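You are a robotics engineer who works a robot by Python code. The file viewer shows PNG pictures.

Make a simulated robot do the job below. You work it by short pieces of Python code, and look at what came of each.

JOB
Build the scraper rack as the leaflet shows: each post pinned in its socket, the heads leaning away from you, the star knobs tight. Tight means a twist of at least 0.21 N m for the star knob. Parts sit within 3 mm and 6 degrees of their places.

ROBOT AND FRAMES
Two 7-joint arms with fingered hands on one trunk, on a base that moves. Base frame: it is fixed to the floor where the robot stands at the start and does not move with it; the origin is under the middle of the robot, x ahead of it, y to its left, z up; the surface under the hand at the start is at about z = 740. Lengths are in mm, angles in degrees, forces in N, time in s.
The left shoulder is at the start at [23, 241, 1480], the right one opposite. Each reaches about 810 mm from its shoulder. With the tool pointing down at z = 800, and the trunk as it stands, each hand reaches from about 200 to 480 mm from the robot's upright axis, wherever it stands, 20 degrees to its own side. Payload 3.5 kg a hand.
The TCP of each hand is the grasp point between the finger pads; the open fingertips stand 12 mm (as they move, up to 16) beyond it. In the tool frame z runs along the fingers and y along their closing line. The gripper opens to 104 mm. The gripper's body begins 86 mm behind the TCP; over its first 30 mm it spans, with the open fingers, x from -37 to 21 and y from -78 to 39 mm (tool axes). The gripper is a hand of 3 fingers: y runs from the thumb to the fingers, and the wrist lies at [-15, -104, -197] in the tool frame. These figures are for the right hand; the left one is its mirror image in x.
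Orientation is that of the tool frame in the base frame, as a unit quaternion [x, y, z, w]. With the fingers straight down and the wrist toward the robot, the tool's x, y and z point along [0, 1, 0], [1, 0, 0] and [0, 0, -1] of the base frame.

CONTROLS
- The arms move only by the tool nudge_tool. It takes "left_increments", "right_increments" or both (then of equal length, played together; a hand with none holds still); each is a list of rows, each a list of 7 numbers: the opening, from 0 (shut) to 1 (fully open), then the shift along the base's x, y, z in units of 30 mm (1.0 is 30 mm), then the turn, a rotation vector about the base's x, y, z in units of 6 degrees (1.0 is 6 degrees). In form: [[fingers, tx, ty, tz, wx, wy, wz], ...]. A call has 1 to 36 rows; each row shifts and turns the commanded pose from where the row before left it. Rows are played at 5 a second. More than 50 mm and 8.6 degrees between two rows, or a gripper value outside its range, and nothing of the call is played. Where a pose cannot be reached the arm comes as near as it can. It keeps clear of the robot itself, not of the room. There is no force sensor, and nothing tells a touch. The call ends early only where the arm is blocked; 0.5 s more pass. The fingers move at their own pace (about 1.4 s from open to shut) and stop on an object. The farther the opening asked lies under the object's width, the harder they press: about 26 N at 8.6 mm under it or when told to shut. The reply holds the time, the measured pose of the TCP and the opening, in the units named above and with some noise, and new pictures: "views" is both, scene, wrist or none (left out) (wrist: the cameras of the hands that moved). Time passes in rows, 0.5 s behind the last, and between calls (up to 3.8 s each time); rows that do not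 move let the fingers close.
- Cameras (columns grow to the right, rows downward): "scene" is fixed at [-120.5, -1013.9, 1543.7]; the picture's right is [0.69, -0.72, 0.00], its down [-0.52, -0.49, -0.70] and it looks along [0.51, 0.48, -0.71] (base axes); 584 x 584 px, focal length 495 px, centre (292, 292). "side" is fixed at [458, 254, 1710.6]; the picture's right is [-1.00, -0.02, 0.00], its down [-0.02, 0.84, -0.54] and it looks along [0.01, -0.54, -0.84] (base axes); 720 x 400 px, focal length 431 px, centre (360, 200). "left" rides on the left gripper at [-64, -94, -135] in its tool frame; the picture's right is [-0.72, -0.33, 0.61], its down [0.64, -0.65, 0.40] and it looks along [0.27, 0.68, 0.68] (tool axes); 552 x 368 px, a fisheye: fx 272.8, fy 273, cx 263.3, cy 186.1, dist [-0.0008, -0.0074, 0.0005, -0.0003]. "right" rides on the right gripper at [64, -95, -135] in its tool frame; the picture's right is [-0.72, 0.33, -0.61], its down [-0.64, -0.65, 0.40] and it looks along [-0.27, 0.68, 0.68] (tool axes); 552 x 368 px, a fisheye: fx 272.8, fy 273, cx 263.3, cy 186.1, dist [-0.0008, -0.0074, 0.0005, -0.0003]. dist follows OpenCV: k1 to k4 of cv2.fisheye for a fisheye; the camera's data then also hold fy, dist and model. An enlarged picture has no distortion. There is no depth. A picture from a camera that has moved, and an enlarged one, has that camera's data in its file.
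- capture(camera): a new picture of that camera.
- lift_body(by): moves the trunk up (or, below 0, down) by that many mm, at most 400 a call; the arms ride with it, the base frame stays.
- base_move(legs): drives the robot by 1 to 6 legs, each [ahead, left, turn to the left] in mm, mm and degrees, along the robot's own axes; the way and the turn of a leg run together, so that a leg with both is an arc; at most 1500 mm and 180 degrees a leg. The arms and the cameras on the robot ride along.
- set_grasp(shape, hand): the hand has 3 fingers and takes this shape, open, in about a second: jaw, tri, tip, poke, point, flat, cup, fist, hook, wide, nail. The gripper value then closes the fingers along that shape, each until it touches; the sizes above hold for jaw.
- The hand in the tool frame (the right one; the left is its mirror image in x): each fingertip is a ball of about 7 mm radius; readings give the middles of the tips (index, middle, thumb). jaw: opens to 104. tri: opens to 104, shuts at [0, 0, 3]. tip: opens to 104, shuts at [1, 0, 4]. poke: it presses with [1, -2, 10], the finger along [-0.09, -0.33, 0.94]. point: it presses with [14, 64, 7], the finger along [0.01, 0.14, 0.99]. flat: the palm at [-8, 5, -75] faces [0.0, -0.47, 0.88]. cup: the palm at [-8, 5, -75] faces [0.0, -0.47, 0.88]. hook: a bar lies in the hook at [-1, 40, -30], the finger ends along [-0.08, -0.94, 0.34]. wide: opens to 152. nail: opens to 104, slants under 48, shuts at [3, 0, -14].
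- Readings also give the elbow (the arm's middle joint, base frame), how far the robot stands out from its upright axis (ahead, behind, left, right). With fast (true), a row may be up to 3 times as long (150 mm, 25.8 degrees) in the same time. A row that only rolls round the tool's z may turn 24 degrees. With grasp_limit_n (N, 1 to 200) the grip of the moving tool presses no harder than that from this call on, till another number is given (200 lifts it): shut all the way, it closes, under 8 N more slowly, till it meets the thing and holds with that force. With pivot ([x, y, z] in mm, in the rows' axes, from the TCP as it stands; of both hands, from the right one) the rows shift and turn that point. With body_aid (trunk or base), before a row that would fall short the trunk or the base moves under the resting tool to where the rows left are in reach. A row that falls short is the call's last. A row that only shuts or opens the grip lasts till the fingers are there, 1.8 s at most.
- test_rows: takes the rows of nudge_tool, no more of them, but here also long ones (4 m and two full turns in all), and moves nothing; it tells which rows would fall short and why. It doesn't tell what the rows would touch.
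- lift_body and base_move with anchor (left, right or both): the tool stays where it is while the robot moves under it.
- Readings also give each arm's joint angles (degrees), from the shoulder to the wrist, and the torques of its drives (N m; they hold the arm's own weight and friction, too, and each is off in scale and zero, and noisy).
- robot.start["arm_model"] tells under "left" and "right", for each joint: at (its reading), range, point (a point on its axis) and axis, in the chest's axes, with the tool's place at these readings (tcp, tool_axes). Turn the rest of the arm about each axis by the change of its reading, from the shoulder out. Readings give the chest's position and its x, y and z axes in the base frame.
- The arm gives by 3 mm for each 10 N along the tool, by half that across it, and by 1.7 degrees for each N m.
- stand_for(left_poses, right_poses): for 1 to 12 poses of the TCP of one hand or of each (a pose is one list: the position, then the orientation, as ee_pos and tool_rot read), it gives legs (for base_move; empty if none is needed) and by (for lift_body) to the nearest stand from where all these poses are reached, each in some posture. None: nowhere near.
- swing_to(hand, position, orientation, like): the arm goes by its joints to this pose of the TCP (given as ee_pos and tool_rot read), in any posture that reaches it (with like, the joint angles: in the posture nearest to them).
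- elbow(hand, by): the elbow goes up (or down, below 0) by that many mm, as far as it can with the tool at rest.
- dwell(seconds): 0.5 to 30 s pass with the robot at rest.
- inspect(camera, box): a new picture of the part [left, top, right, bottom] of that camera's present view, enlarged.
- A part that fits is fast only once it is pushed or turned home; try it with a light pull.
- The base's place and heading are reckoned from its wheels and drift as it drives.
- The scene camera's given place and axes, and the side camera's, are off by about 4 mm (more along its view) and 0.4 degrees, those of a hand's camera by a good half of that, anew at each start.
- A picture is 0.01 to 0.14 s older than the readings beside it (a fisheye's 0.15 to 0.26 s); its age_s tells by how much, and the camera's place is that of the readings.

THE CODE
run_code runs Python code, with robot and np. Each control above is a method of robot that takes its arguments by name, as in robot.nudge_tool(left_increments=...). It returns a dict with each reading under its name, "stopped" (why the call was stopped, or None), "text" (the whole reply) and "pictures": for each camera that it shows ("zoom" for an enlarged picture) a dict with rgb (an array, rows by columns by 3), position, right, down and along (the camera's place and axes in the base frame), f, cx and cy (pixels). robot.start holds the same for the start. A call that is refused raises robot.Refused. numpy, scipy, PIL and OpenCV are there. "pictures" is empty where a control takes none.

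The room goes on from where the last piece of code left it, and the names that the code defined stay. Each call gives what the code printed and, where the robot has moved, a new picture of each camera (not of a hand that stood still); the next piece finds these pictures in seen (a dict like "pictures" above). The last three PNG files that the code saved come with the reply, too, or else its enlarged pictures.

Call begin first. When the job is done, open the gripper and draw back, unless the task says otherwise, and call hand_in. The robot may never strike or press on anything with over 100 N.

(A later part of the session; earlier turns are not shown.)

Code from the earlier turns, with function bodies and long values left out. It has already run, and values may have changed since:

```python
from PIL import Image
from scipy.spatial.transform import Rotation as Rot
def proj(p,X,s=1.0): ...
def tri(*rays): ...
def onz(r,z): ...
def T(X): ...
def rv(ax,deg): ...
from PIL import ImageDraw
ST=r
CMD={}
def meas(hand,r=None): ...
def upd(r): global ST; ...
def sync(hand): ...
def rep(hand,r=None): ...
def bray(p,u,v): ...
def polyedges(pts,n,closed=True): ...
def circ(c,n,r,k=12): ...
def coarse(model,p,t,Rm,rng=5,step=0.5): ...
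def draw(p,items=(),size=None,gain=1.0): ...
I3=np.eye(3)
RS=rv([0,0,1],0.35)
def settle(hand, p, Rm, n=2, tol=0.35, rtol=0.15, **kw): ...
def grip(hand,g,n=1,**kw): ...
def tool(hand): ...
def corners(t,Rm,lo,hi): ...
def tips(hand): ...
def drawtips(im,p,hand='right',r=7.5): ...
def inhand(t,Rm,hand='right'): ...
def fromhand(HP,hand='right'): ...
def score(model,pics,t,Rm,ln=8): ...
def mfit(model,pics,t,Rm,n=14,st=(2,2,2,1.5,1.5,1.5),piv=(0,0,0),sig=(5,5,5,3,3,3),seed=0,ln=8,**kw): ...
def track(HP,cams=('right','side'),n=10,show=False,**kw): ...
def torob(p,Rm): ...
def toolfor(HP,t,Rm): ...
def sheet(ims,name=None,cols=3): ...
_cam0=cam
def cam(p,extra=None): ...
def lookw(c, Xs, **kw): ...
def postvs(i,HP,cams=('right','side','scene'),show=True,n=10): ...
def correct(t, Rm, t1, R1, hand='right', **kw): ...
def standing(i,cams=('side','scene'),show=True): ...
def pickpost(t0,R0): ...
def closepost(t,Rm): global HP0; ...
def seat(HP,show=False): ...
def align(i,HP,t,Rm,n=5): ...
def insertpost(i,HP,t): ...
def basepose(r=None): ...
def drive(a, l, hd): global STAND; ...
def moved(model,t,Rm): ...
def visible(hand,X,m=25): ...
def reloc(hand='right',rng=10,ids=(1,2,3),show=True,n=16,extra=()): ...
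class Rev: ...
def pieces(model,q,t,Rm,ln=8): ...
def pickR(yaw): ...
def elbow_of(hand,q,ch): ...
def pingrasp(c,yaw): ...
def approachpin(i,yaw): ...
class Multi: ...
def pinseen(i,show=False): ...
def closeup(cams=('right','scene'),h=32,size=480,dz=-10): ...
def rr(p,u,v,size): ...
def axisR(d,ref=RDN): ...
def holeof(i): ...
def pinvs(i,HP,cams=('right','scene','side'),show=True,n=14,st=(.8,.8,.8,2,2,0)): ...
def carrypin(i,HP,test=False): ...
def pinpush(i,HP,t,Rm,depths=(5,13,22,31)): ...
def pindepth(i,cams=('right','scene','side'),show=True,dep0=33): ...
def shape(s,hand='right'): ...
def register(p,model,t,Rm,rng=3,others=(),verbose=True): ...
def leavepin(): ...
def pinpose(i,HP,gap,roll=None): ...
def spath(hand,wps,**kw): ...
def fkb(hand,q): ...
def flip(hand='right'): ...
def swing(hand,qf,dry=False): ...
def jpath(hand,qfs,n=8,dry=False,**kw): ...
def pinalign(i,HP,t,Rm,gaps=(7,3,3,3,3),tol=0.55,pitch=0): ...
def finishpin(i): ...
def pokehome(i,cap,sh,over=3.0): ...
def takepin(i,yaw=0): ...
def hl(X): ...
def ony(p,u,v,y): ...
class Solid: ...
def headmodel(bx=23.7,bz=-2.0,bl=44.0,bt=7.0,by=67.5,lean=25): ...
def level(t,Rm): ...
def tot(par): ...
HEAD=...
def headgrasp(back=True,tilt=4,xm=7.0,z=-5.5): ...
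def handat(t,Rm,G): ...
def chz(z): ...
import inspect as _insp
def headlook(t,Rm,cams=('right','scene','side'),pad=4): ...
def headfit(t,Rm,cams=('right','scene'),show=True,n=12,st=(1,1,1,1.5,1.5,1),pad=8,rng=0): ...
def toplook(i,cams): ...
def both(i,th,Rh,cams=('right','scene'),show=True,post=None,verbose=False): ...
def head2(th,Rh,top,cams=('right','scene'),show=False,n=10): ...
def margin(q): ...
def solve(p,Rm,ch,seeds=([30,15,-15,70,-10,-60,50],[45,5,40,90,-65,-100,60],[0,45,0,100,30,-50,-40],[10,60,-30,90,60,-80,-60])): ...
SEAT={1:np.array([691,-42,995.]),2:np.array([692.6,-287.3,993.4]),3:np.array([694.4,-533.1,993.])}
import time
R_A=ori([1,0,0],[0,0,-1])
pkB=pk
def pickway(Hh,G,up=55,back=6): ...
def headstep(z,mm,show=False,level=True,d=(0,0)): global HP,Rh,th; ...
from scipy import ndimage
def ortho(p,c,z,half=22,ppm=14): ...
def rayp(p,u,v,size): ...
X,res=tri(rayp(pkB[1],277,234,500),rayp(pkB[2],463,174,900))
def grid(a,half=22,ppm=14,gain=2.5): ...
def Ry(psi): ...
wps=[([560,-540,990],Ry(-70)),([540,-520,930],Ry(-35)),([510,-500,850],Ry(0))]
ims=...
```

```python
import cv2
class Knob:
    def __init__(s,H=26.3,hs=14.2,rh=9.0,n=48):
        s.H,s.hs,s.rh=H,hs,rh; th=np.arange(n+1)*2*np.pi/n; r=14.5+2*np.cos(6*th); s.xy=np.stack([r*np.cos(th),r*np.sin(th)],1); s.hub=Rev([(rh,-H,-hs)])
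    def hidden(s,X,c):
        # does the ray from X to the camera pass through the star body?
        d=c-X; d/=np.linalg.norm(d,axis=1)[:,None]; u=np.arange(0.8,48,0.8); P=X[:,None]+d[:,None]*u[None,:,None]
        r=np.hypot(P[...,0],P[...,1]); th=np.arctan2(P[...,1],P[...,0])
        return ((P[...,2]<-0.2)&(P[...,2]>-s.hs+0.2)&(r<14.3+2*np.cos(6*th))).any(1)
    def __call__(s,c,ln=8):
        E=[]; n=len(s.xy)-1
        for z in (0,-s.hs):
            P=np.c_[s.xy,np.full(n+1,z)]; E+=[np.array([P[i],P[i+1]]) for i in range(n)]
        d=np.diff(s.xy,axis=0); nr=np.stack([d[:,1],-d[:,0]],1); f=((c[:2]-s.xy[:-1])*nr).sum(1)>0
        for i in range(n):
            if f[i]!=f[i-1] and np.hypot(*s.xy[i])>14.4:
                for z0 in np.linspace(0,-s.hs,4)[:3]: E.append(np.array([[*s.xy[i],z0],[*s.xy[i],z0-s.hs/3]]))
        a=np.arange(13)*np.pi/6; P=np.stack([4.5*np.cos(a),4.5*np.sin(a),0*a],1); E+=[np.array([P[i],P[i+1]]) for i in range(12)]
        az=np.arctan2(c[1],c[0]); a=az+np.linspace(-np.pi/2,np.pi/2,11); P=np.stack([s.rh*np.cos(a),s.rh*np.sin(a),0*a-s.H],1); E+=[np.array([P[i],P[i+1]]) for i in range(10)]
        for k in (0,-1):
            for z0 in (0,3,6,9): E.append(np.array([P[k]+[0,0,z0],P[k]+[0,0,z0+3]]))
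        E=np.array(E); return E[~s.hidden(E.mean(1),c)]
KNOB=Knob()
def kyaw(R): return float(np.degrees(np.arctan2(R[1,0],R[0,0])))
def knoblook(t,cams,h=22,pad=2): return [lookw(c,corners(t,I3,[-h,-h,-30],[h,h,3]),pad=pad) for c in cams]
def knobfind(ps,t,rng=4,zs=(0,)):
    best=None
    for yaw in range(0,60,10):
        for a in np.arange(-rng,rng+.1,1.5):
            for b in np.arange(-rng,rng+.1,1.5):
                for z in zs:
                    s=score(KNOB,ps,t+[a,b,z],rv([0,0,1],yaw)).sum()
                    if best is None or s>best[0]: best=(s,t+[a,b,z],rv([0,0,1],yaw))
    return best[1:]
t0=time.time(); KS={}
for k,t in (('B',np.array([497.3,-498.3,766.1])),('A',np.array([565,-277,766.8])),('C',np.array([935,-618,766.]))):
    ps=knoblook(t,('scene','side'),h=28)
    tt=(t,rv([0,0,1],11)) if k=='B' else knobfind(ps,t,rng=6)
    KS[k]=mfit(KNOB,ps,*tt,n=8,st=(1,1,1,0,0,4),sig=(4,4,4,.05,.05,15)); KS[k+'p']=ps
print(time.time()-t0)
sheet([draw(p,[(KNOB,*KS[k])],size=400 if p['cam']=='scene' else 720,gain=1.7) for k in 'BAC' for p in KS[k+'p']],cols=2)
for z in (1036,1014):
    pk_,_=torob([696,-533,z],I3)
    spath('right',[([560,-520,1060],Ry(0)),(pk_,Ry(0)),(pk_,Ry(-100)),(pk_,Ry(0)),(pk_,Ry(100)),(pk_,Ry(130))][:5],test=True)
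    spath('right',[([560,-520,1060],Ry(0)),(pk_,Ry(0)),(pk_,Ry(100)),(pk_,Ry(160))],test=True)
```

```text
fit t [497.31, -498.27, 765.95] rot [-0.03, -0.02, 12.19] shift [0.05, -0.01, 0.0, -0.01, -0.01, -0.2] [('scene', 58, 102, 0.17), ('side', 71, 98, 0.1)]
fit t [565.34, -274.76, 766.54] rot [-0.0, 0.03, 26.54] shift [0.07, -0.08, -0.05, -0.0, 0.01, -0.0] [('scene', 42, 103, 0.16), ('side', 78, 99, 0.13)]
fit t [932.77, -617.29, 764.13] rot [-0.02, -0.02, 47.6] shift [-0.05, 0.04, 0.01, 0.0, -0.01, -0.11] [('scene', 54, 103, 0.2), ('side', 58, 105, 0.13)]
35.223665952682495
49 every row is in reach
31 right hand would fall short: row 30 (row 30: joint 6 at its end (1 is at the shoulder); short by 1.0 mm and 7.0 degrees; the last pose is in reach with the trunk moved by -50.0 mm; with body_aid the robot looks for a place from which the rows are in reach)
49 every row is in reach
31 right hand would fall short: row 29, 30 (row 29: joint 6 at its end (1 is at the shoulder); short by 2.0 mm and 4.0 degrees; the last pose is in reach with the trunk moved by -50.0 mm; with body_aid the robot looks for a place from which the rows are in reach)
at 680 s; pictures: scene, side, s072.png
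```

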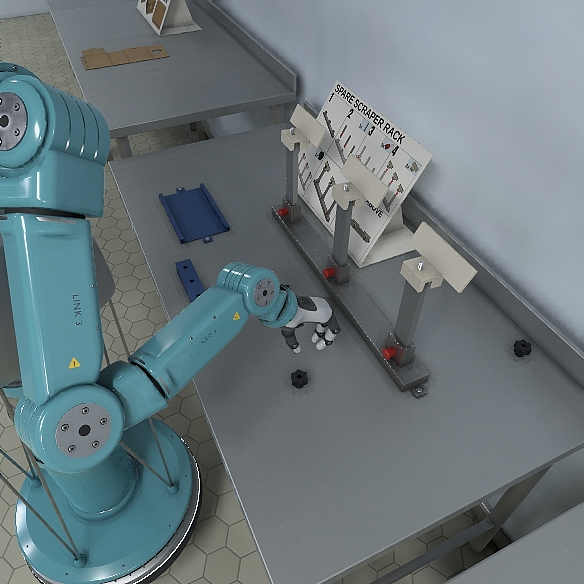

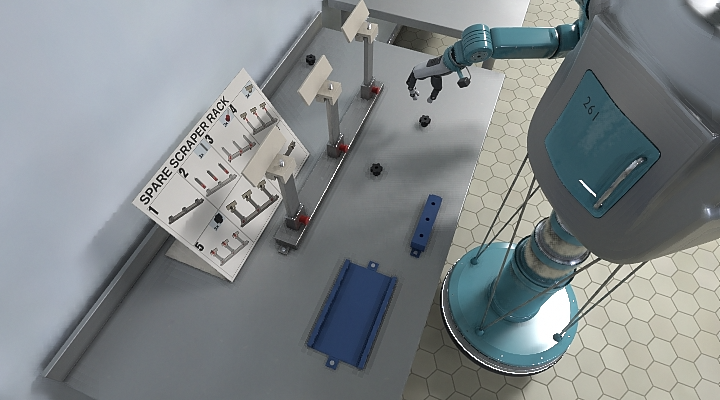

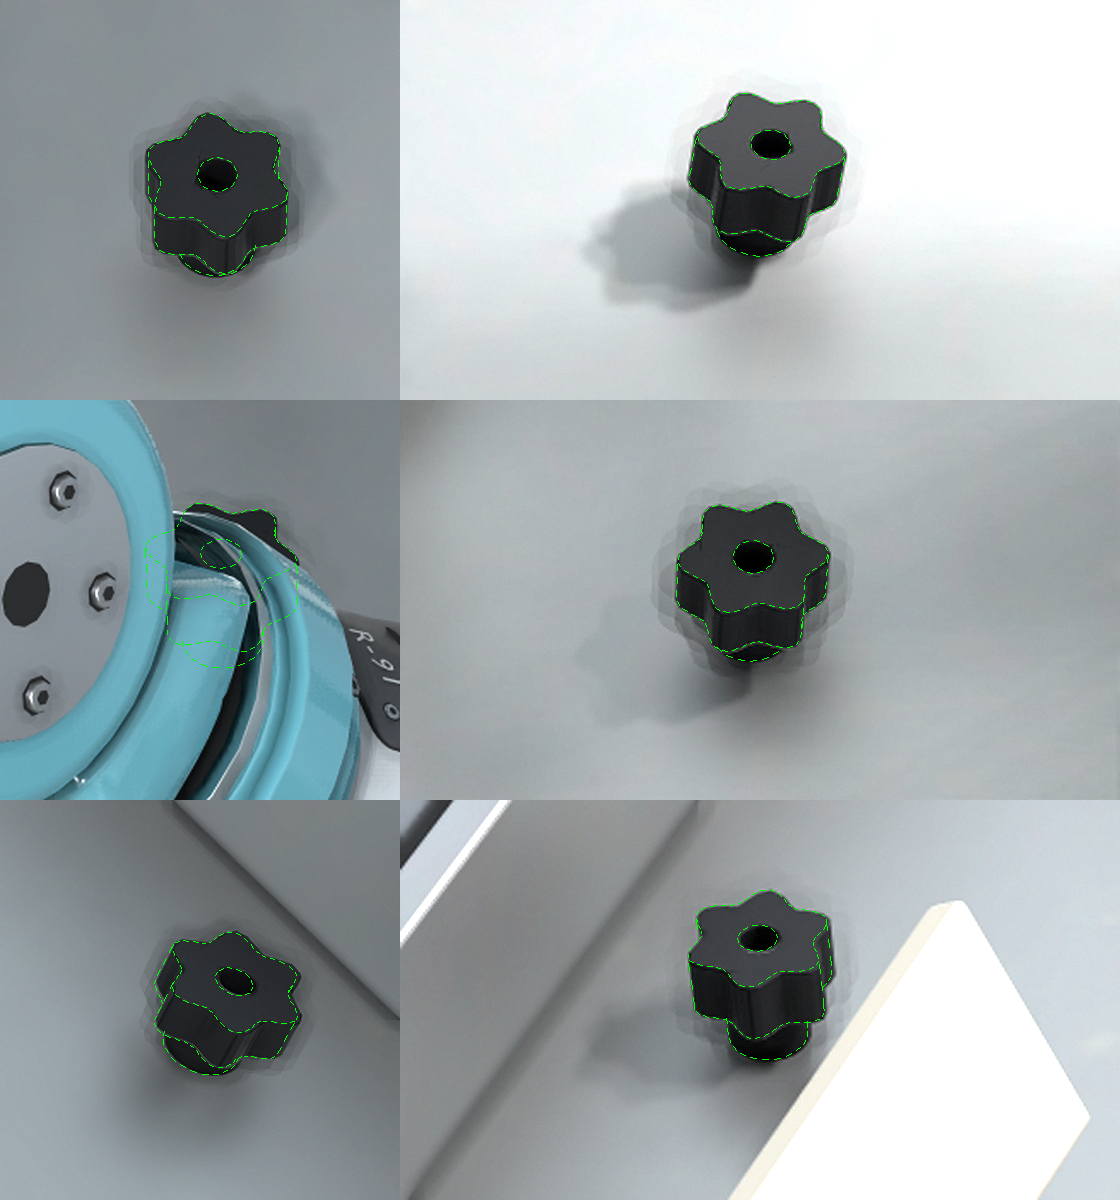

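```python
shape('tip'); grip('right',42/104,n=2)
PC=np.array([0.3,-0.5,3.7])
def knobhand(t,psi,depth=6.5):
    R_=Ry(psi); return torob(np.array(t)-[0,0,depth]-R_@PC,R_)
tk,Rk=KS['B']; psi=kyaw(Rk)+30-60
pg,Rg_=knobhand(tk,psi)
spath('right',[(pg+[0,0,28],Rg_)],mm=10)
upd(robot.dwell(seconds=0.5))
ps=knoblook(tk,('right',),h=26)
t1=coarse(KNOB,ps[0],tk,Rk,rng=4)
t1,R1=mfit(KNOB,ps,t1,Rk,n=8,st=(1,1,.5,0,0,2),sig=(4,4,1,.05,.05,3))
print(t1-tk,inhand(t1,R1)[0])
ps+=[lookw(c,corners(tk,I3,[-40,-40,-30],[40,40,50])) for c in ('scene','side')]
sheet([drawtips(draw(p,[(KNOB,*((t1,R1) if p['cam']=='right' else (tk,Rk)))],size=450 if p['cam']!='side' else 810,gain=1.7),p,r=6.5) for p in ps],cols=3)
```

```text
right p=[ 512.9 -501.7  849.8] w=92.6 q=[-37, 16, 27, 128, 10, -61, 32] tq=[-1.69, 4.64, 3.8, 4.49, -0.13, 0.51, 0.02] zc=1291.0 | err=[ 2.9 -1.7 -0.2] rot=[-0.06, -0.09, -0.36]
[[0.8, 58.6, 1.9], [-9.1, -3.6, -44.7], [0.2, -59.9, 1.9]]
right p=[ 512.9 -501.7  849.8] w=39.9 q=[-37, 16, 27, 128, 10, -61, 32] tq=[-1.72, 4.56, 3.82, 4.49, -0.13, 0.49, 0.02] zc=1291.0 | err=[ 2.9 -1.7 -0.2] rot=[-0.06, -0.09, -0.36]
right p=[ 501.9 -508.1  791. ] w=40.9 q=[-33, 12, 19, 118, -8, -60, 54] tq=[-1.45, 4.51, 3.01, 4.37, -0.28, 0.46, 0.05] zc=1291.1 | err=[ 3.7 -1.3 -0.4] rot=[0.16, 0.0, 0.05]
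fit t [495.09, -495.36, 768.49] rot [-0.07, -0.02, 12.2] shift [-0.09, 0.1, 0.19, -0.01, 0.0, 0.02] [('right', 79, 97, 0.09)]
[-2.2  2.9  2.5] [ 2.4 -7.3 22.2]
at 685 s; pictures: scene, right, side, s073.png
```

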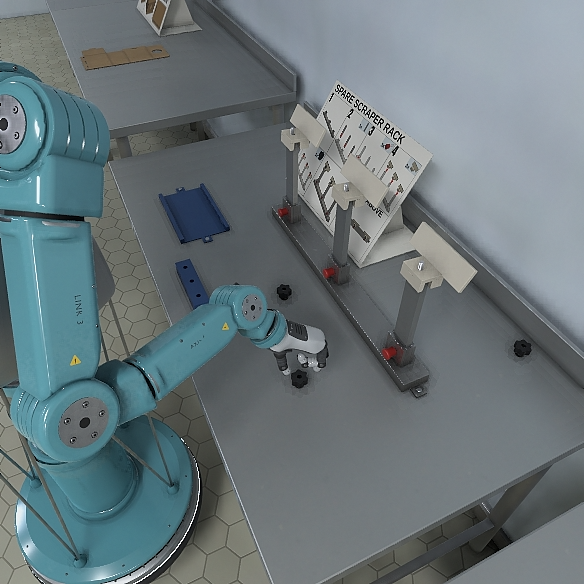

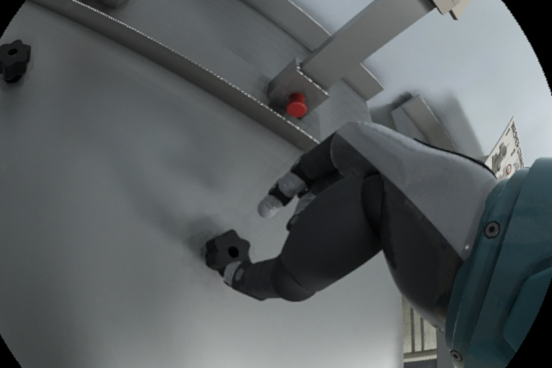

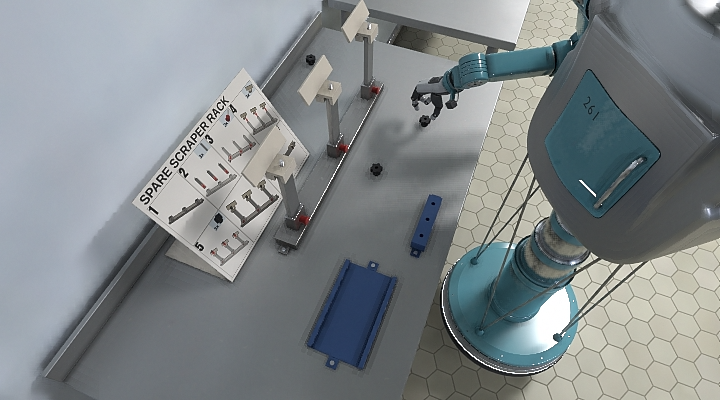

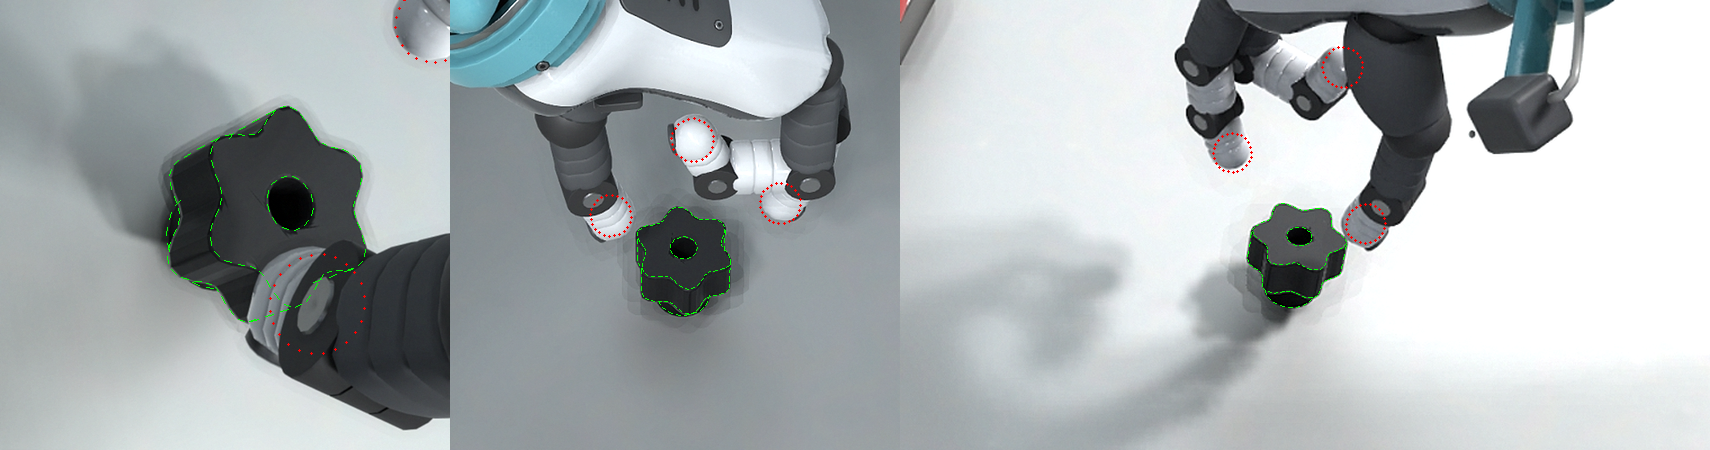

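```python
def rebase(hand='right'):
    # take the present measured pose as the command's meaning
    CMD[hand]=meas(hand)
sync('right')
spath('right',[(pg+[0,0,18],Rg_)],mm=5,quiet=True); settle('right',pg+[0,0,18],Rg_,n=1,tol=0.6)
spath('right',[(CMD['right'][0]-[0,0,18],None)],mm=5); upd(robot.dwell(seconds=0.5))
def kview(t,Rm,cams=('right','scene','side'),h=32,tipsdraw=True,gain=1.7,items=()):
    ps=[lookw(c,corners(t,I3,[-h,-h,-36],[h,h,12])) for c in cams]
    ims=[draw(p,[(KNOB,t,Rm)]+list(items),size=450 if p['cam']!='side' else 810,gain=gain) for p in ps]
    if tipsdraw: ims=[drawtips(im,p,r=6.5) for im,p in zip(ims,ps)]
    sheet(ims,cols=3); return ps
ps=kview(tk,Rk); print('tips in knob',np.round((tips('right')-tk)@Ry(psi),1).tolist())
```

```text
settled [ 498.  -506.9  780.2] off [-0.2 -0.1 -1.2] [-0.07, -0.41, 0.15] cmd-off [ 0.4 -1.3  0.6]
right p=[ 497.7 -506.9  762.8] w=40.9 q=[-33, 12, 17, 112, -12, -55, 58] tq=[-1.22, 3.61, 3.12, 4.47, -0.32, 0.39, 0.04] zc=1290.7 | err=[-0.7  1.3  0. ] rot=[0.01, -0.32, -0.21]
tips in knob [[-0.4, 27.3, 8.0], [-10.1, -3.9, -43.8], [-0.4, -28.3, 5.8]]
at 689 s; pictures: scene, right, side, s074.png
```

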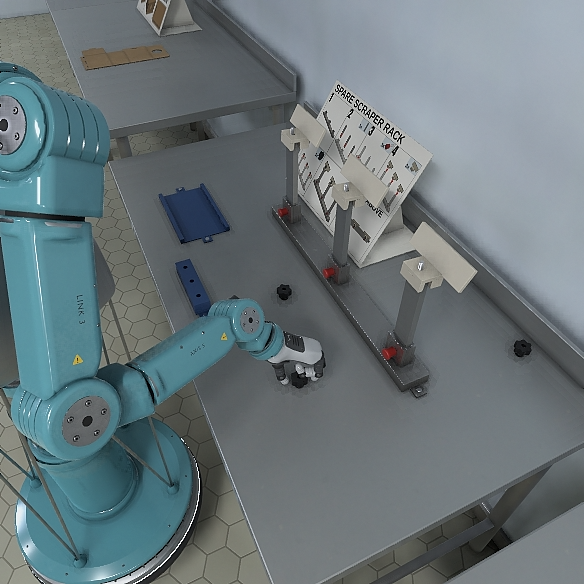

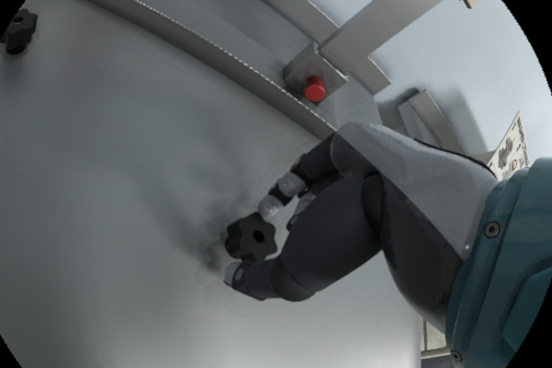

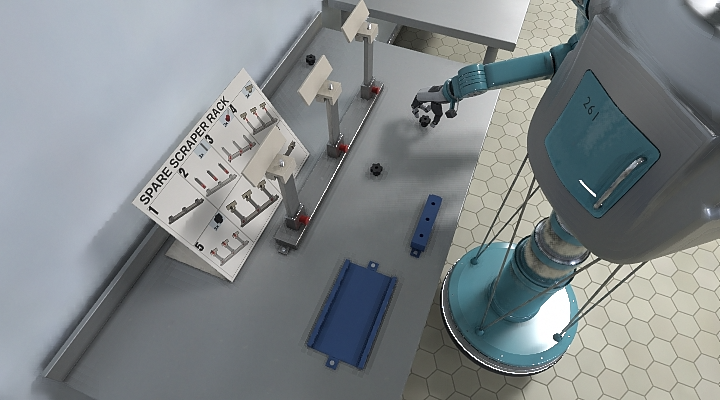

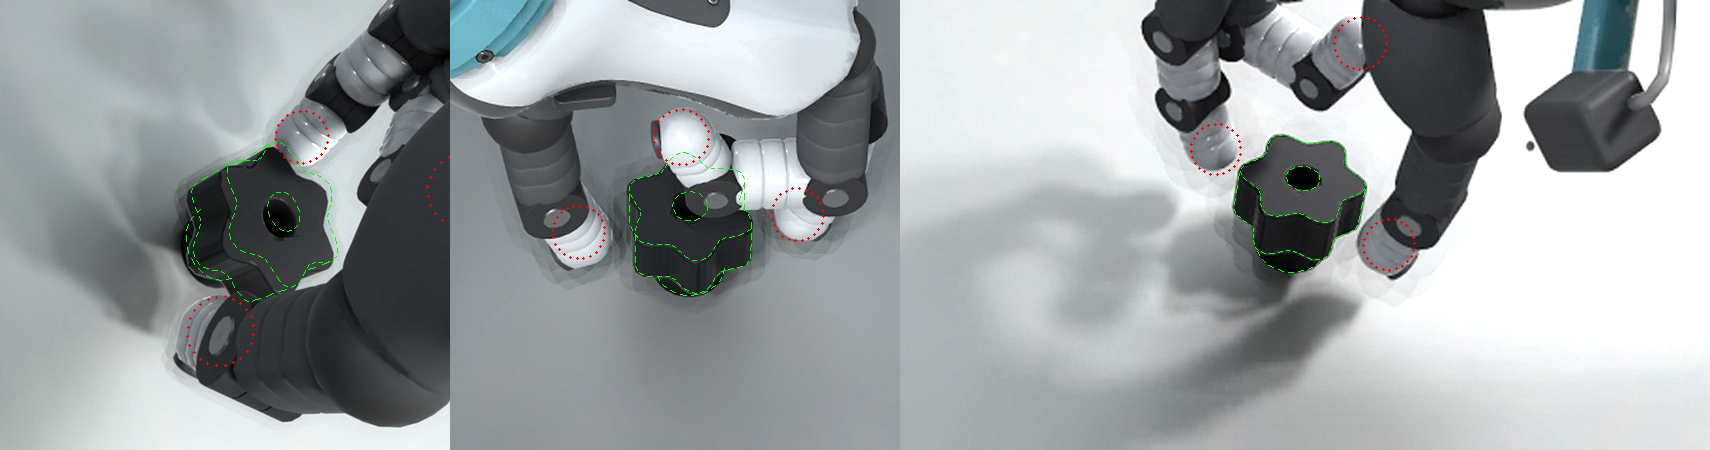

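```python
for w in (32,27,23,19.5):
    grip('right',w/104,n=2); print(np.round(ST['right_fingertips'],1).tolist())
KP=inhand(tk,Rk)
spath('right',[(CMD['right'][0]+[0,0,15],None)],mm=4); upd(robot.dwell(seconds=0.5))
def knobfit(t,Rm,cams=('right','scene','side'),show=True,n=10,st=(1,1,1,2,2,2),reg=True,items=(),h=22):
    ps=knoblook(t,cams,h=h)
    fx=[p for p in ps if p['cam']!='right']
    t,Rm=mfit(KNOB,fx if len(fx)>1 else ps,t,Rm,n=n,st=st,sig=(4,4,4,6,6,10),piv=(0,0,-7),verbose=False)
    KP=inhand(t,Rm); ax=Rm[:,2]
    print('knob top',np.round(t,2).tolist(),'foot',np.round(t-26.3*ax,2).tolist(),'lean A,L',np.round(np.degrees(ax[:2]),1).tolist(),'yaw',round(kyaw(Rm),1),'in hand',np.round(KP[0],1).tolist(),np.round(np.degrees(KP[1][:2,2]),1).tolist(),np.round(score(KNOB,ps,t,Rm)).tolist())
    if show: sheet([draw(p,[(KNOB,t,Rm)]+list(items),size=450 if p['cam']!='side' else 810,gain=1.7) for p in ps],cols=3)
    return t,Rm,KP
tk,Rk,KP=knobfit(*fromhand(KP))
```

```text
right p=[ 497.8 -507.   763. ] w=32.2 q=[-33, 12, 17, 112, -12, -55, 58] tq=[-1.52, 4.14, 3.15, 4.57, -0.25, 0.34, 0.01] zc=1290.8 | err=[-0.6  1.2  0.2] rot=[0.01, -0.32, -0.21]
[[1.2, 22.8, 4.2], [-9.1, -3.7, -46.3], [-0.3, -24.3, 3.8]]
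right p=[ 497.8 -506.9  763.2] w=26.2 q=[-33, 12, 17, 112, -12, -55, 58] tq=[-1.69, 4.01, 3.1, 4.64, -0.25, 0.24, -0.01] zc=1290.8 | err=[-0.6  1.3  0.4] rot=[0.01, -0.32, -0.21]
[[0.1, 21.3, 4.5], [-9.4, -4.0, -54.3], [-0.7, -19.8, 3.2]]
right p=[ 497.7 -507.   763. ] w=25.7 q=[-33, 12, 17, 112, -12, -55, 58] tq=[-1.6, 4.09, 3.19, 4.51, -0.26, 0.35, 0.02] zc=1290.8 | err=[-0.7  1.2  0.2] rot=[0.01, -0.32, -0.21]
[[0.7, 20.4, 4.4], [-9.0, -2.3, -58.2], [-0.7, -19.8, 3.2]]
right p=[ 497.8 -507.   763. ] w=25.8 q=[-33, 12, 17, 112, -12, -55, 58] tq=[-1.41, 4.04, 3.17, 4.48, -0.26, 0.37, 0.03] zc=1290.8 | err=[-0.6  1.2  0.2] rot=[0.01, -0.32, -0.21]
[[1.4, 20.3, 3.6], [-9.0, -2.3, -58.2], [0.0, -18.2, 2.8]]
right p=[ 497.2 -507.4  777.5] w=24.4 q=[-34, 12, 17, 116, -10, -58, 57] tq=[-1.91, 4.52, 3.32, 4.77, -0.24, 0.33, 0.02] zc=1290.8 | err=[-1.2  0.8 -0.3] rot=[0.01, -0.32, -0.21]
knob top [500.56, -497.05, 781.13] foot [500.25, -497.37, 754.83] lean A,L [0.7, 0.7] yaw 11.8 in hand [3.3, 3.1, -3.9] [0.9, 0.8] [73.0, 90.0, 96.0]
at 695 s; pictures: scene, right, side, s075.png
```

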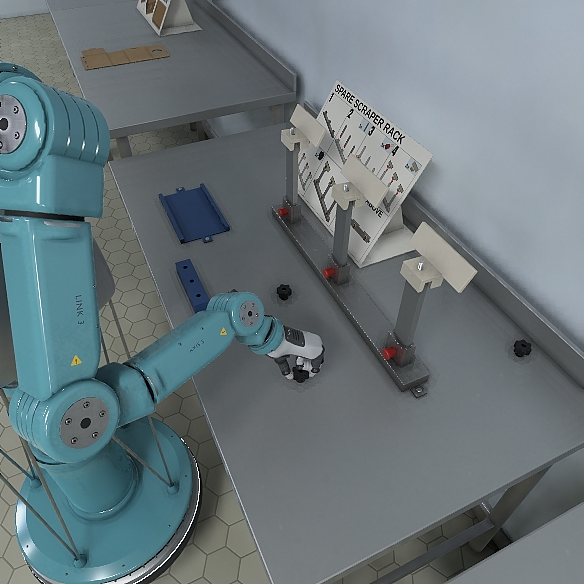

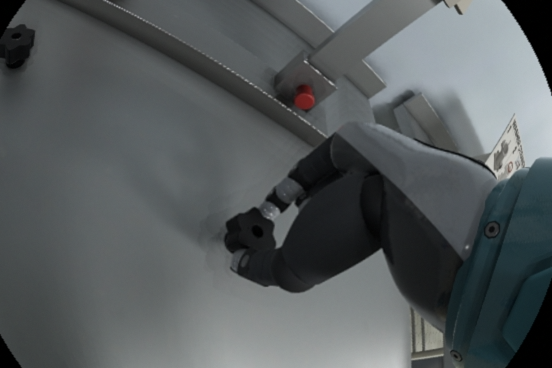

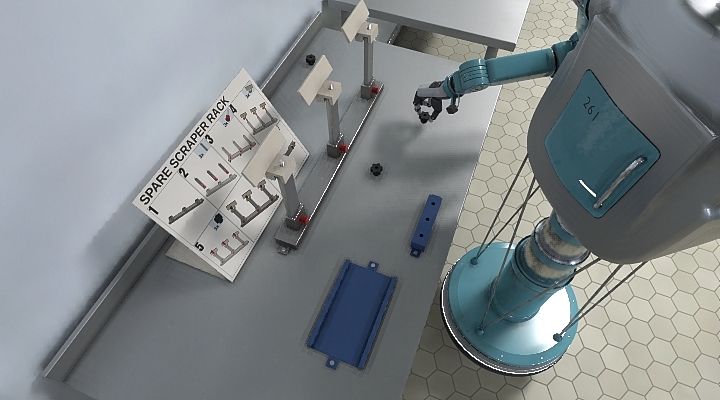

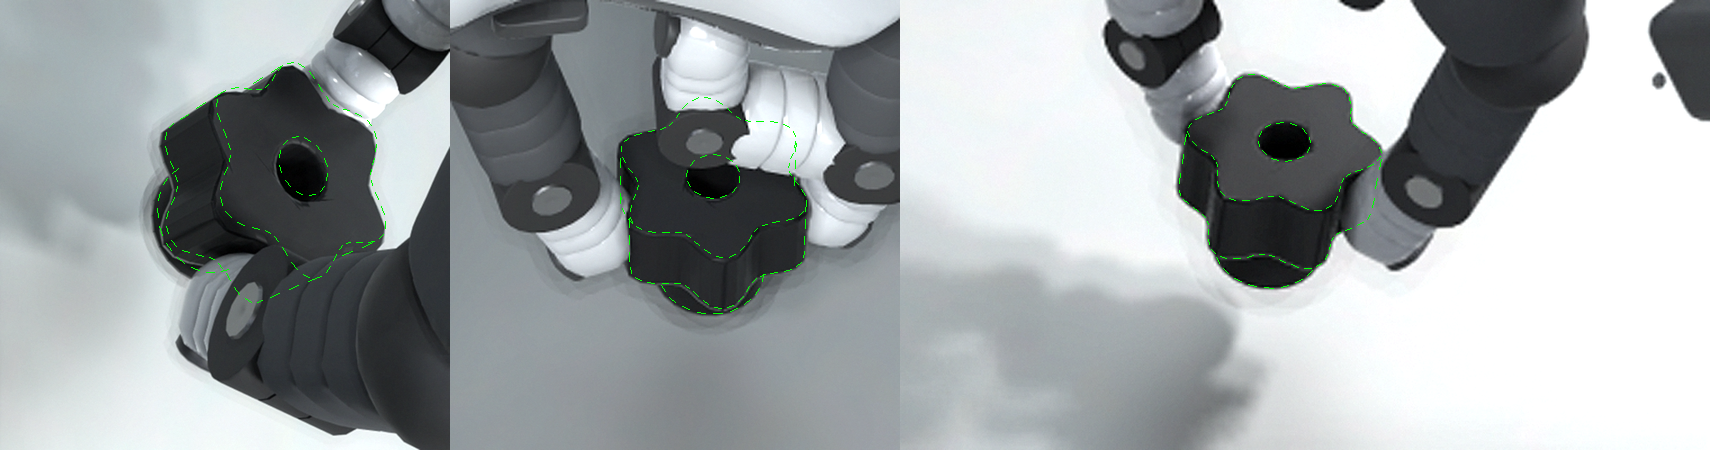

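```python
STUD=Rev([(4,-15,-1.5)])
def headpose(i,cams=('scene','side'),show=False,start=None):
    t,Rm=start or (SEAT[i]+[2,0,0.8],rv([0,1,0],3.5)@RS)
    pb=[lookw(c,np.array([[-16,26,-28],[-16,-26,-28],[-16,26,18],[-16,-26,18],[24,67,-4],[24,-67,-4],[48,67,38],[48,-67,38],[32,67,-4],[32,-67,-4]])@Rm.T+t,pad=2) for c in cams]
    t,Rm=mfit(HEAD,pb,t,Rm,n=10,st=(1,1,.5,1,1.5,1),sig=(5,5,2,3,4,4),piv=(10,0,-5),verbose=False)
    print('head',i,np.round(t,2).tolist(),'rot',np.round(Rot.from_matrix(Rm@RS.T).as_rotvec()*180/np.pi,2).tolist(),np.round(score(HEAD,pb,t,Rm)).tolist())
    if show: sheet([draw(p,[(HEAD,t,Rm)],size=500 if p['cam']!='side' else 900,gain=1.3) for p in pb],cols=2)
    return t,Rm
def studtip(i,t,cams=('scene','side')):
    ps=[lookw(c,corners(t,I3,[-14,-14,-22],[14,14,8]),pad=1) for c in cams]
    t,_=mfit(STUD,ps,t,I3,n=10,st=(1,1,.7,0,0,0),sig=(3,3,1.5,.01,.01,.01),verbose=False,ln=4)
    print('stud tip',np.round(t,2).tolist(),np.round(score(STUD,ps,t,I3,4)).tolist())
    return t,[draw(p,[(STUD,t,I3)],size=400 if p['cam']!='side' else 720,gain=1.1) for p in ps]
H3=headpose(3)
S3,ims=studtip(3,np.array([696,-533,1010.]))
sheet(ims)
pk_,Rk_=toolfor(KP,S3+[0,0,26.3+12],rv([0,0,1],17.8)@Rk)
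p0,R0=CMD['right']
wps=[(p0+[10,0,60],None),([590,-535,1000],Rk_),([630,-540,1055],Rk_),(pk_,Rk_)]
if spath('right',wps,test=True):
    spath('right',wps,mm=14); upd(robot.dwell(seconds=0.5))
    tk,Rk,KP=knobfit(*fromhand(KP),items=[(STUD,S3,I3)],h=26)
```

```text
head 3 [696.41, -532.28, 993.69] rot [-0.1, 3.8, -0.11] [96.0, 104.0]
stud tip [695.51, -533.1, 1009.11] [20.0, 17.0]
11 every row is in reach
right p=[ 692.3 -545.7 1042.7] w=25.5 q=[-26, 59, 44, 111, 46, -78, 36] tq=[2.79, 10.9, 6.7, 2.37, -0.3, 0.6, 0.03] zc=1292.8 | err=[-0.6 -0.3 -1. ] rot=[0.03, -0.07, -0.49]
knob top [693.57, -532.61, 1046.64] foot [693.25, -532.69, 1020.34] lean A,L [0.7, 0.2] yaw 30.5 in hand [4.0, 1.7, -4.0] [0.4, 1.2] [70.0, 92.0, 104.0]
at 702 s; pictures: scene, right, side, s076.png, s077.png
```

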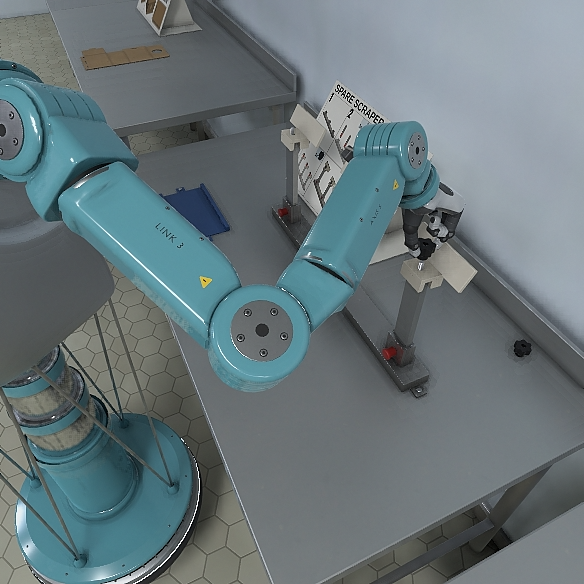

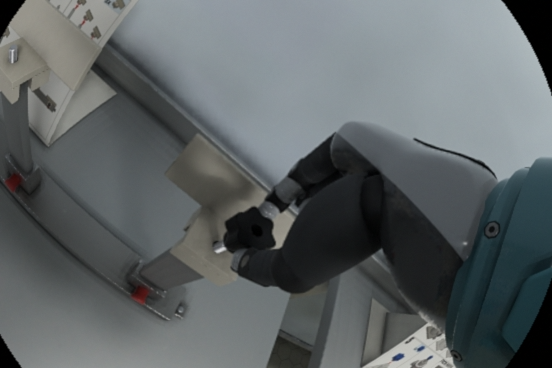

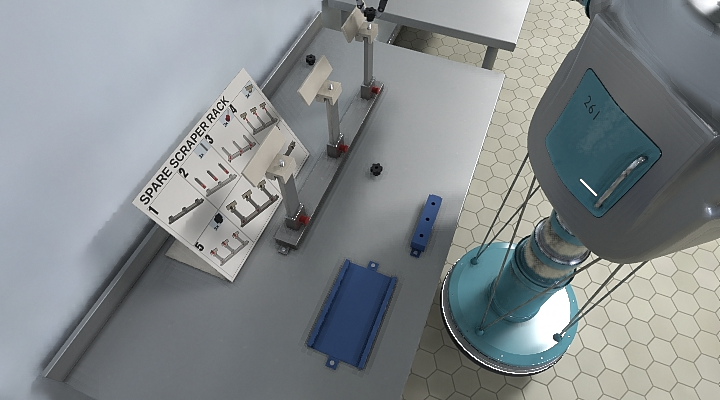

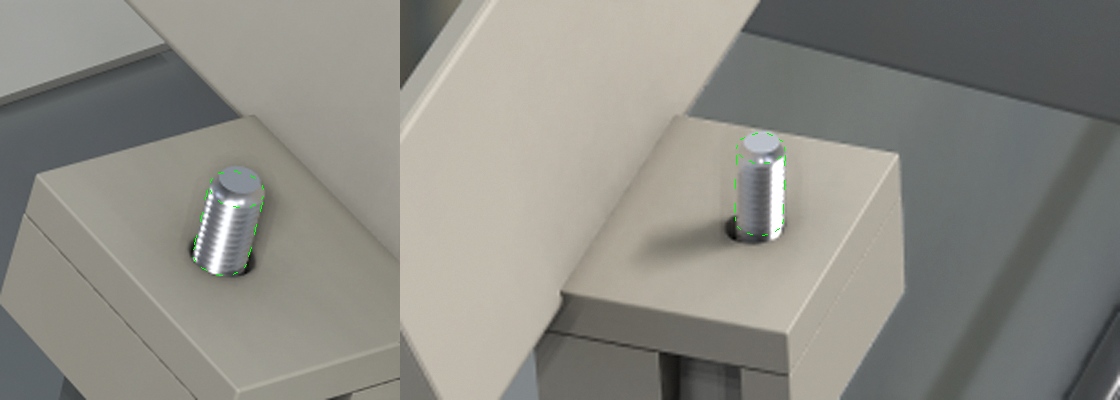

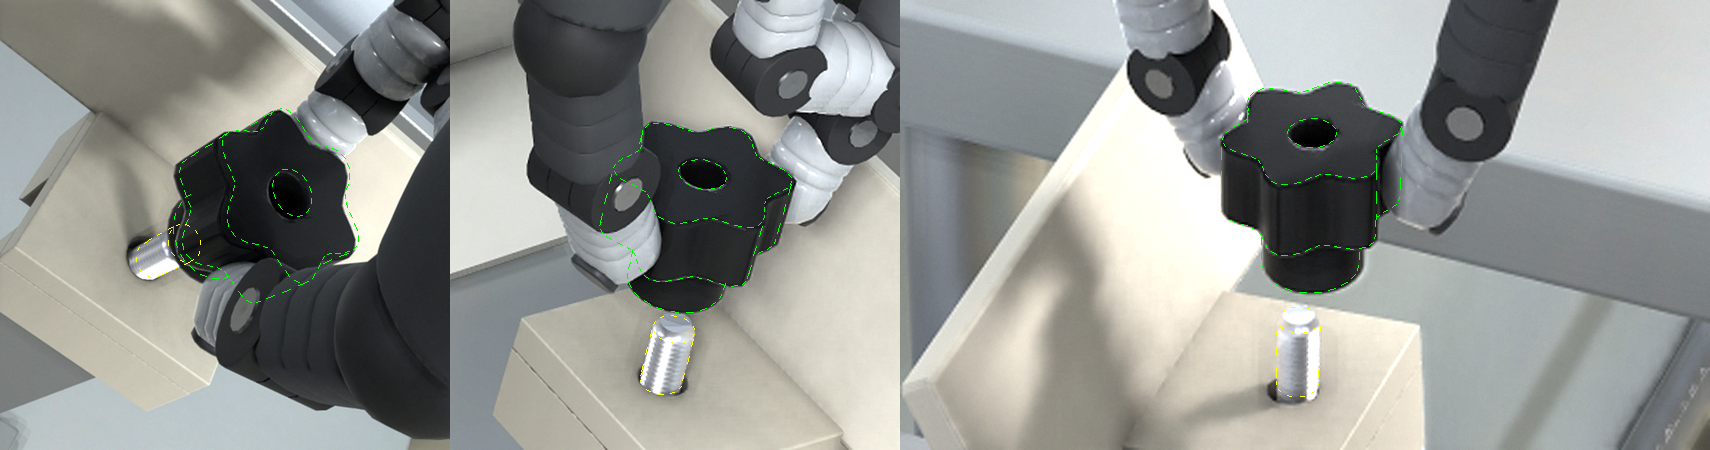

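```python
def curpsi(): 
    R_=CMD['right'][1]; return float(np.degrees(np.arctan2(R_[1,1],R_[0,1])))
def roll(dpsi,pc=(0.7,1.0),dz=0,dxy=(0,0),deg=7,g=None,quiet=True,**kw):
    p0,R0=CMD['right']; c=np.array([pc[0],pc[1],0]); P=p0+R0@c; n=max(1,int(np.ceil(abs(dpsi)/15))); wps=[]
    for u in np.linspace(0,1,n+1)[1:]:
        R_=rv([0,0,1],dpsi*u)@R0; wps.append((P+np.array([dxy[0],dxy[1],dz])*u-R_@c,R_))
    return spath('right',wps,g=g,deg=deg,mm=6,quiet=quiet,**kw)
LOG=[]
KPt=(np.array([0.7,1.0,-4.0]),KP[1]); off=tk-fromhand(KPt)[0]; print(off)
for d in (45,45,-90,-45,-45,90):
    roll(d); upd(robot.dwell(seconds=0.5))
    t_,R_=fromhand(KPt); print('psi',round(curpsi()),'kin',np.round(t_,1).tolist(),'q',np.round(ST['right_joint angles']).tolist(),'elbow',T(np.array(ST['right_elbow'])))
    tk,Rk,KP=knobfit(t_+off,R_,show=abs(curpsi())>80,n=8,st=(1.5,1.5,1,1,1,1)); LOG.append((curpsi(),t_,tk,Rk))
```

```text
[0.7 3.3 0.1]
psi 45 kin [693.2, -536.0, 1047.1] q [-25.0, 62.0, 48.0, 93.0, 81.0, -72.0, -25.0] elbow [ 364.1 -698.9 1175.5]
knob top [692.44, -534.74, 1045.47] foot [692.15, -535.3, 1019.18] lean A,L [0.6, 1.2] yaw 74.6 in hand [2.1, 1.3, -2.4] [0.3, 2.0] [55.0, 62.0, 104.0]
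psi 90 kin [691.8, -535.4, 1048.0] q [-2.0, 80.0, 11.0, 64.0, 116.0, -84.0, -81.0] elbow [ 429.4 -674.3 1245. ]
knob top [688.96, -532.35, 1048.63] foot [689.04, -532.42, 1022.33] lean A,L [-0.2, 0.2] yaw 118.0 in hand [3.6, 4.0, -4.6] [0.2, 0.5] [45.0, 42.0, 90.0]
psi 0 kin [692.3, -536.4, 1047.7] q [-29.0, 61.0, 46.0, 111.0, 48.0, -76.0, 37.0] elbow [ 352.5 -704.  1173. ]
knob top [693.42, -532.76, 1046.2] foot [693.69, -533.17, 1019.9] lean A,L [-0.6, 0.9] yaw 30.7 in hand [4.3, 2.1, -2.5] [1.2, 0.0] [77.0, 88.0, 104.0]
psi -45 kin [693.6, -536.3, 1048.0] q [-14.0, 76.0, 19.0, 110.0, 40.0, -99.0, 93.0] elbow [ 415.7 -680.5 1223.5]
knob top [696.34, -533.39, 1046.09] foot [696.2, -533.71, 1019.79] lean A,L [0.3, 0.7] yaw -15.0 in hand [4.7, 0.9, -2.1] [0.8, 0.3] [67.0, 99.0, 86.0]
psi -90 kin [692.2, -536.9, 1047.3] q [63.0, 77.0, -62.0, 90.0, 57.0, -116.0, 134.0] elbow [ 474.8 -627.6 1254.5]
knob top [696.83, -535.96, 1046.47] foot [696.88, -535.71, 1020.17] lean A,L [-0.1, -0.6] yaw -60.2 in hand [5.4, 0.0, -3.2] [0.1, 1.1] [54.0, 78.0, 76.0]
psi 0 kin [692.4, -535.5, 1047.3] q [59.0, 107.0, -74.0, 111.0, 58.0, -46.0, 63.0] elbow [ 373.2 -715.8 1334.1]
knob top [693.23, -531.91, 1046.16] foot [693.44, -532.54, 1019.87] lean A,L [-0.5, 1.4] yaw 30.8 in hand [4.2, 1.8, -2.9] [1.5, 0.0] [88.0, 87.0, 104.0]
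at 720 s; pictures: scene, side, s078.png, s079.png
```

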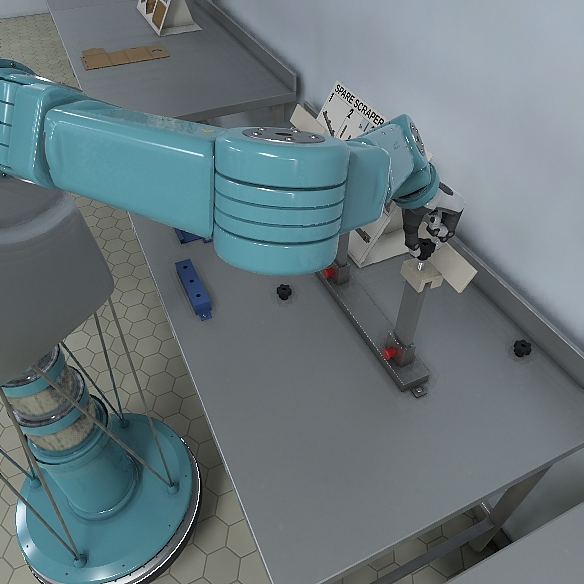

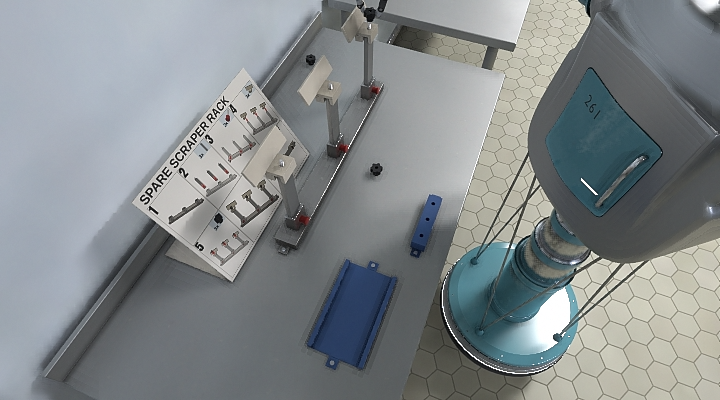

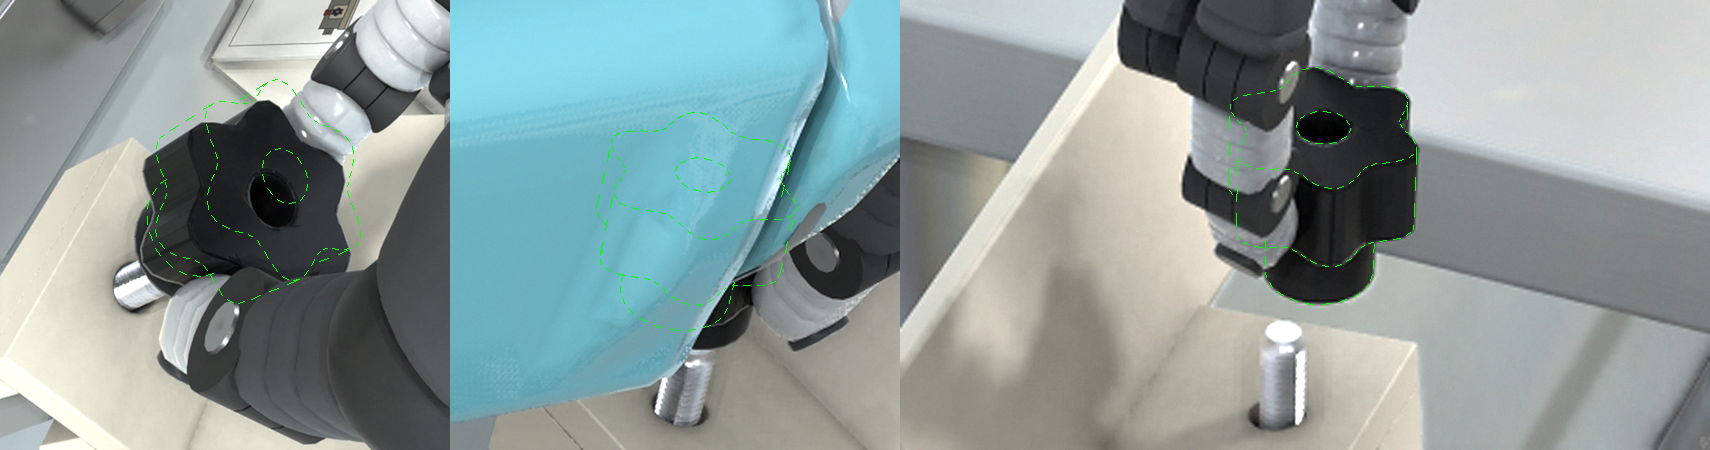

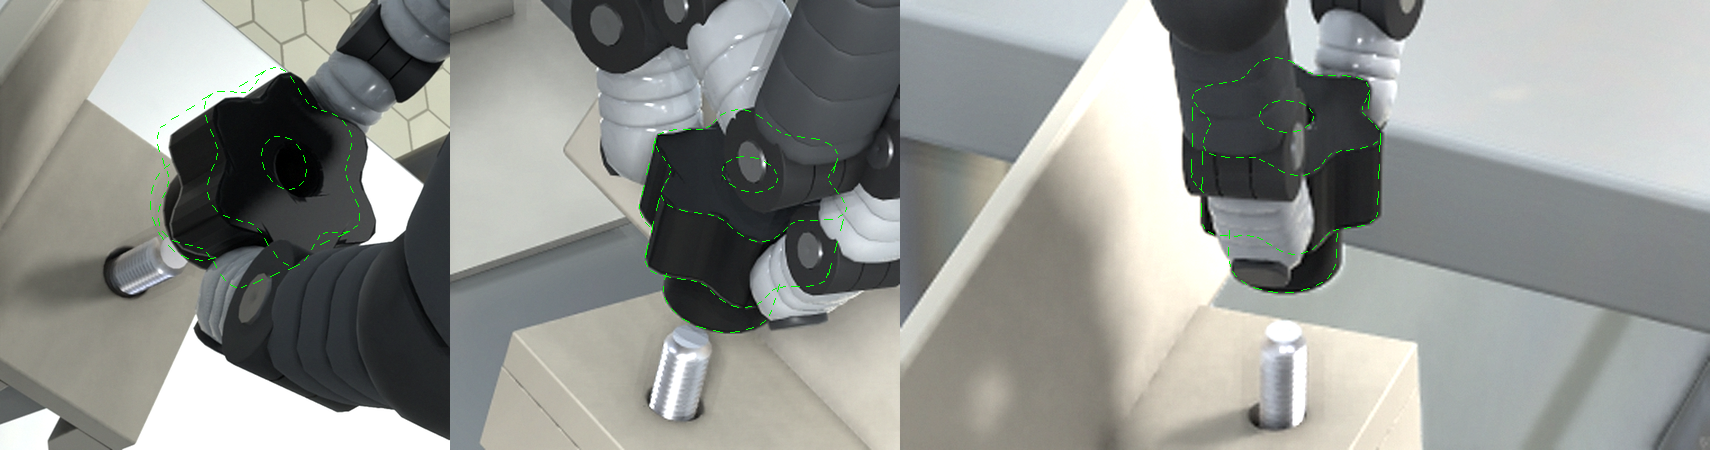

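```python
print(np.round(ST['right_fingertips'],1).tolist(),ST['right_gripper'] if 'right_gripper' in ST else '')
r=upd(robot.elbow(hand='right',by=-170)); rep('right'); print('elbow',T(np.array(ST['right_elbow'])),np.round(ST['right_fingertips'],1).tolist())
upd(robot.dwell(seconds=0.5))
tk,Rk,KP=knobfit(tk,Rk,show=False)
ps=kview(tk,Rk,items=[(STUD,S3,I3)])
```

```text
[[-0.3, 19.1, 3.1], [-9.0, -2.3, -58.2], [-1.2, -19.3, 2.3]] 
right p=[ 692.  -545.4 1043.6] w=24.3 q=[152, 119, -135, 111, 47, -77, 37] tq=[2.16, -10.51, 6.93, 2.1, -0.16, 0.59, 0.05] zc=1291.4 | err=[-0.8  0.  -0.1] rot=[0.03, -0.07, -0.39]
elbow [ 356.2 -700.2 1167.6] [[-0.3, 19.1, 3.1], [-9.0, -2.3, -58.2], [-1.2, -19.3, 2.3]]
knob top [693.59, -532.6, 1046.4] foot [693.8, -533.26, 1020.11] lean A,L [-0.5, 1.4] yaw 31.6 in hand [3.8, 1.8, -2.9] [1.5, 0.0] [88.0, 86.0, 104.0]
at 723 s; pictures: scene, side, s080.png
```

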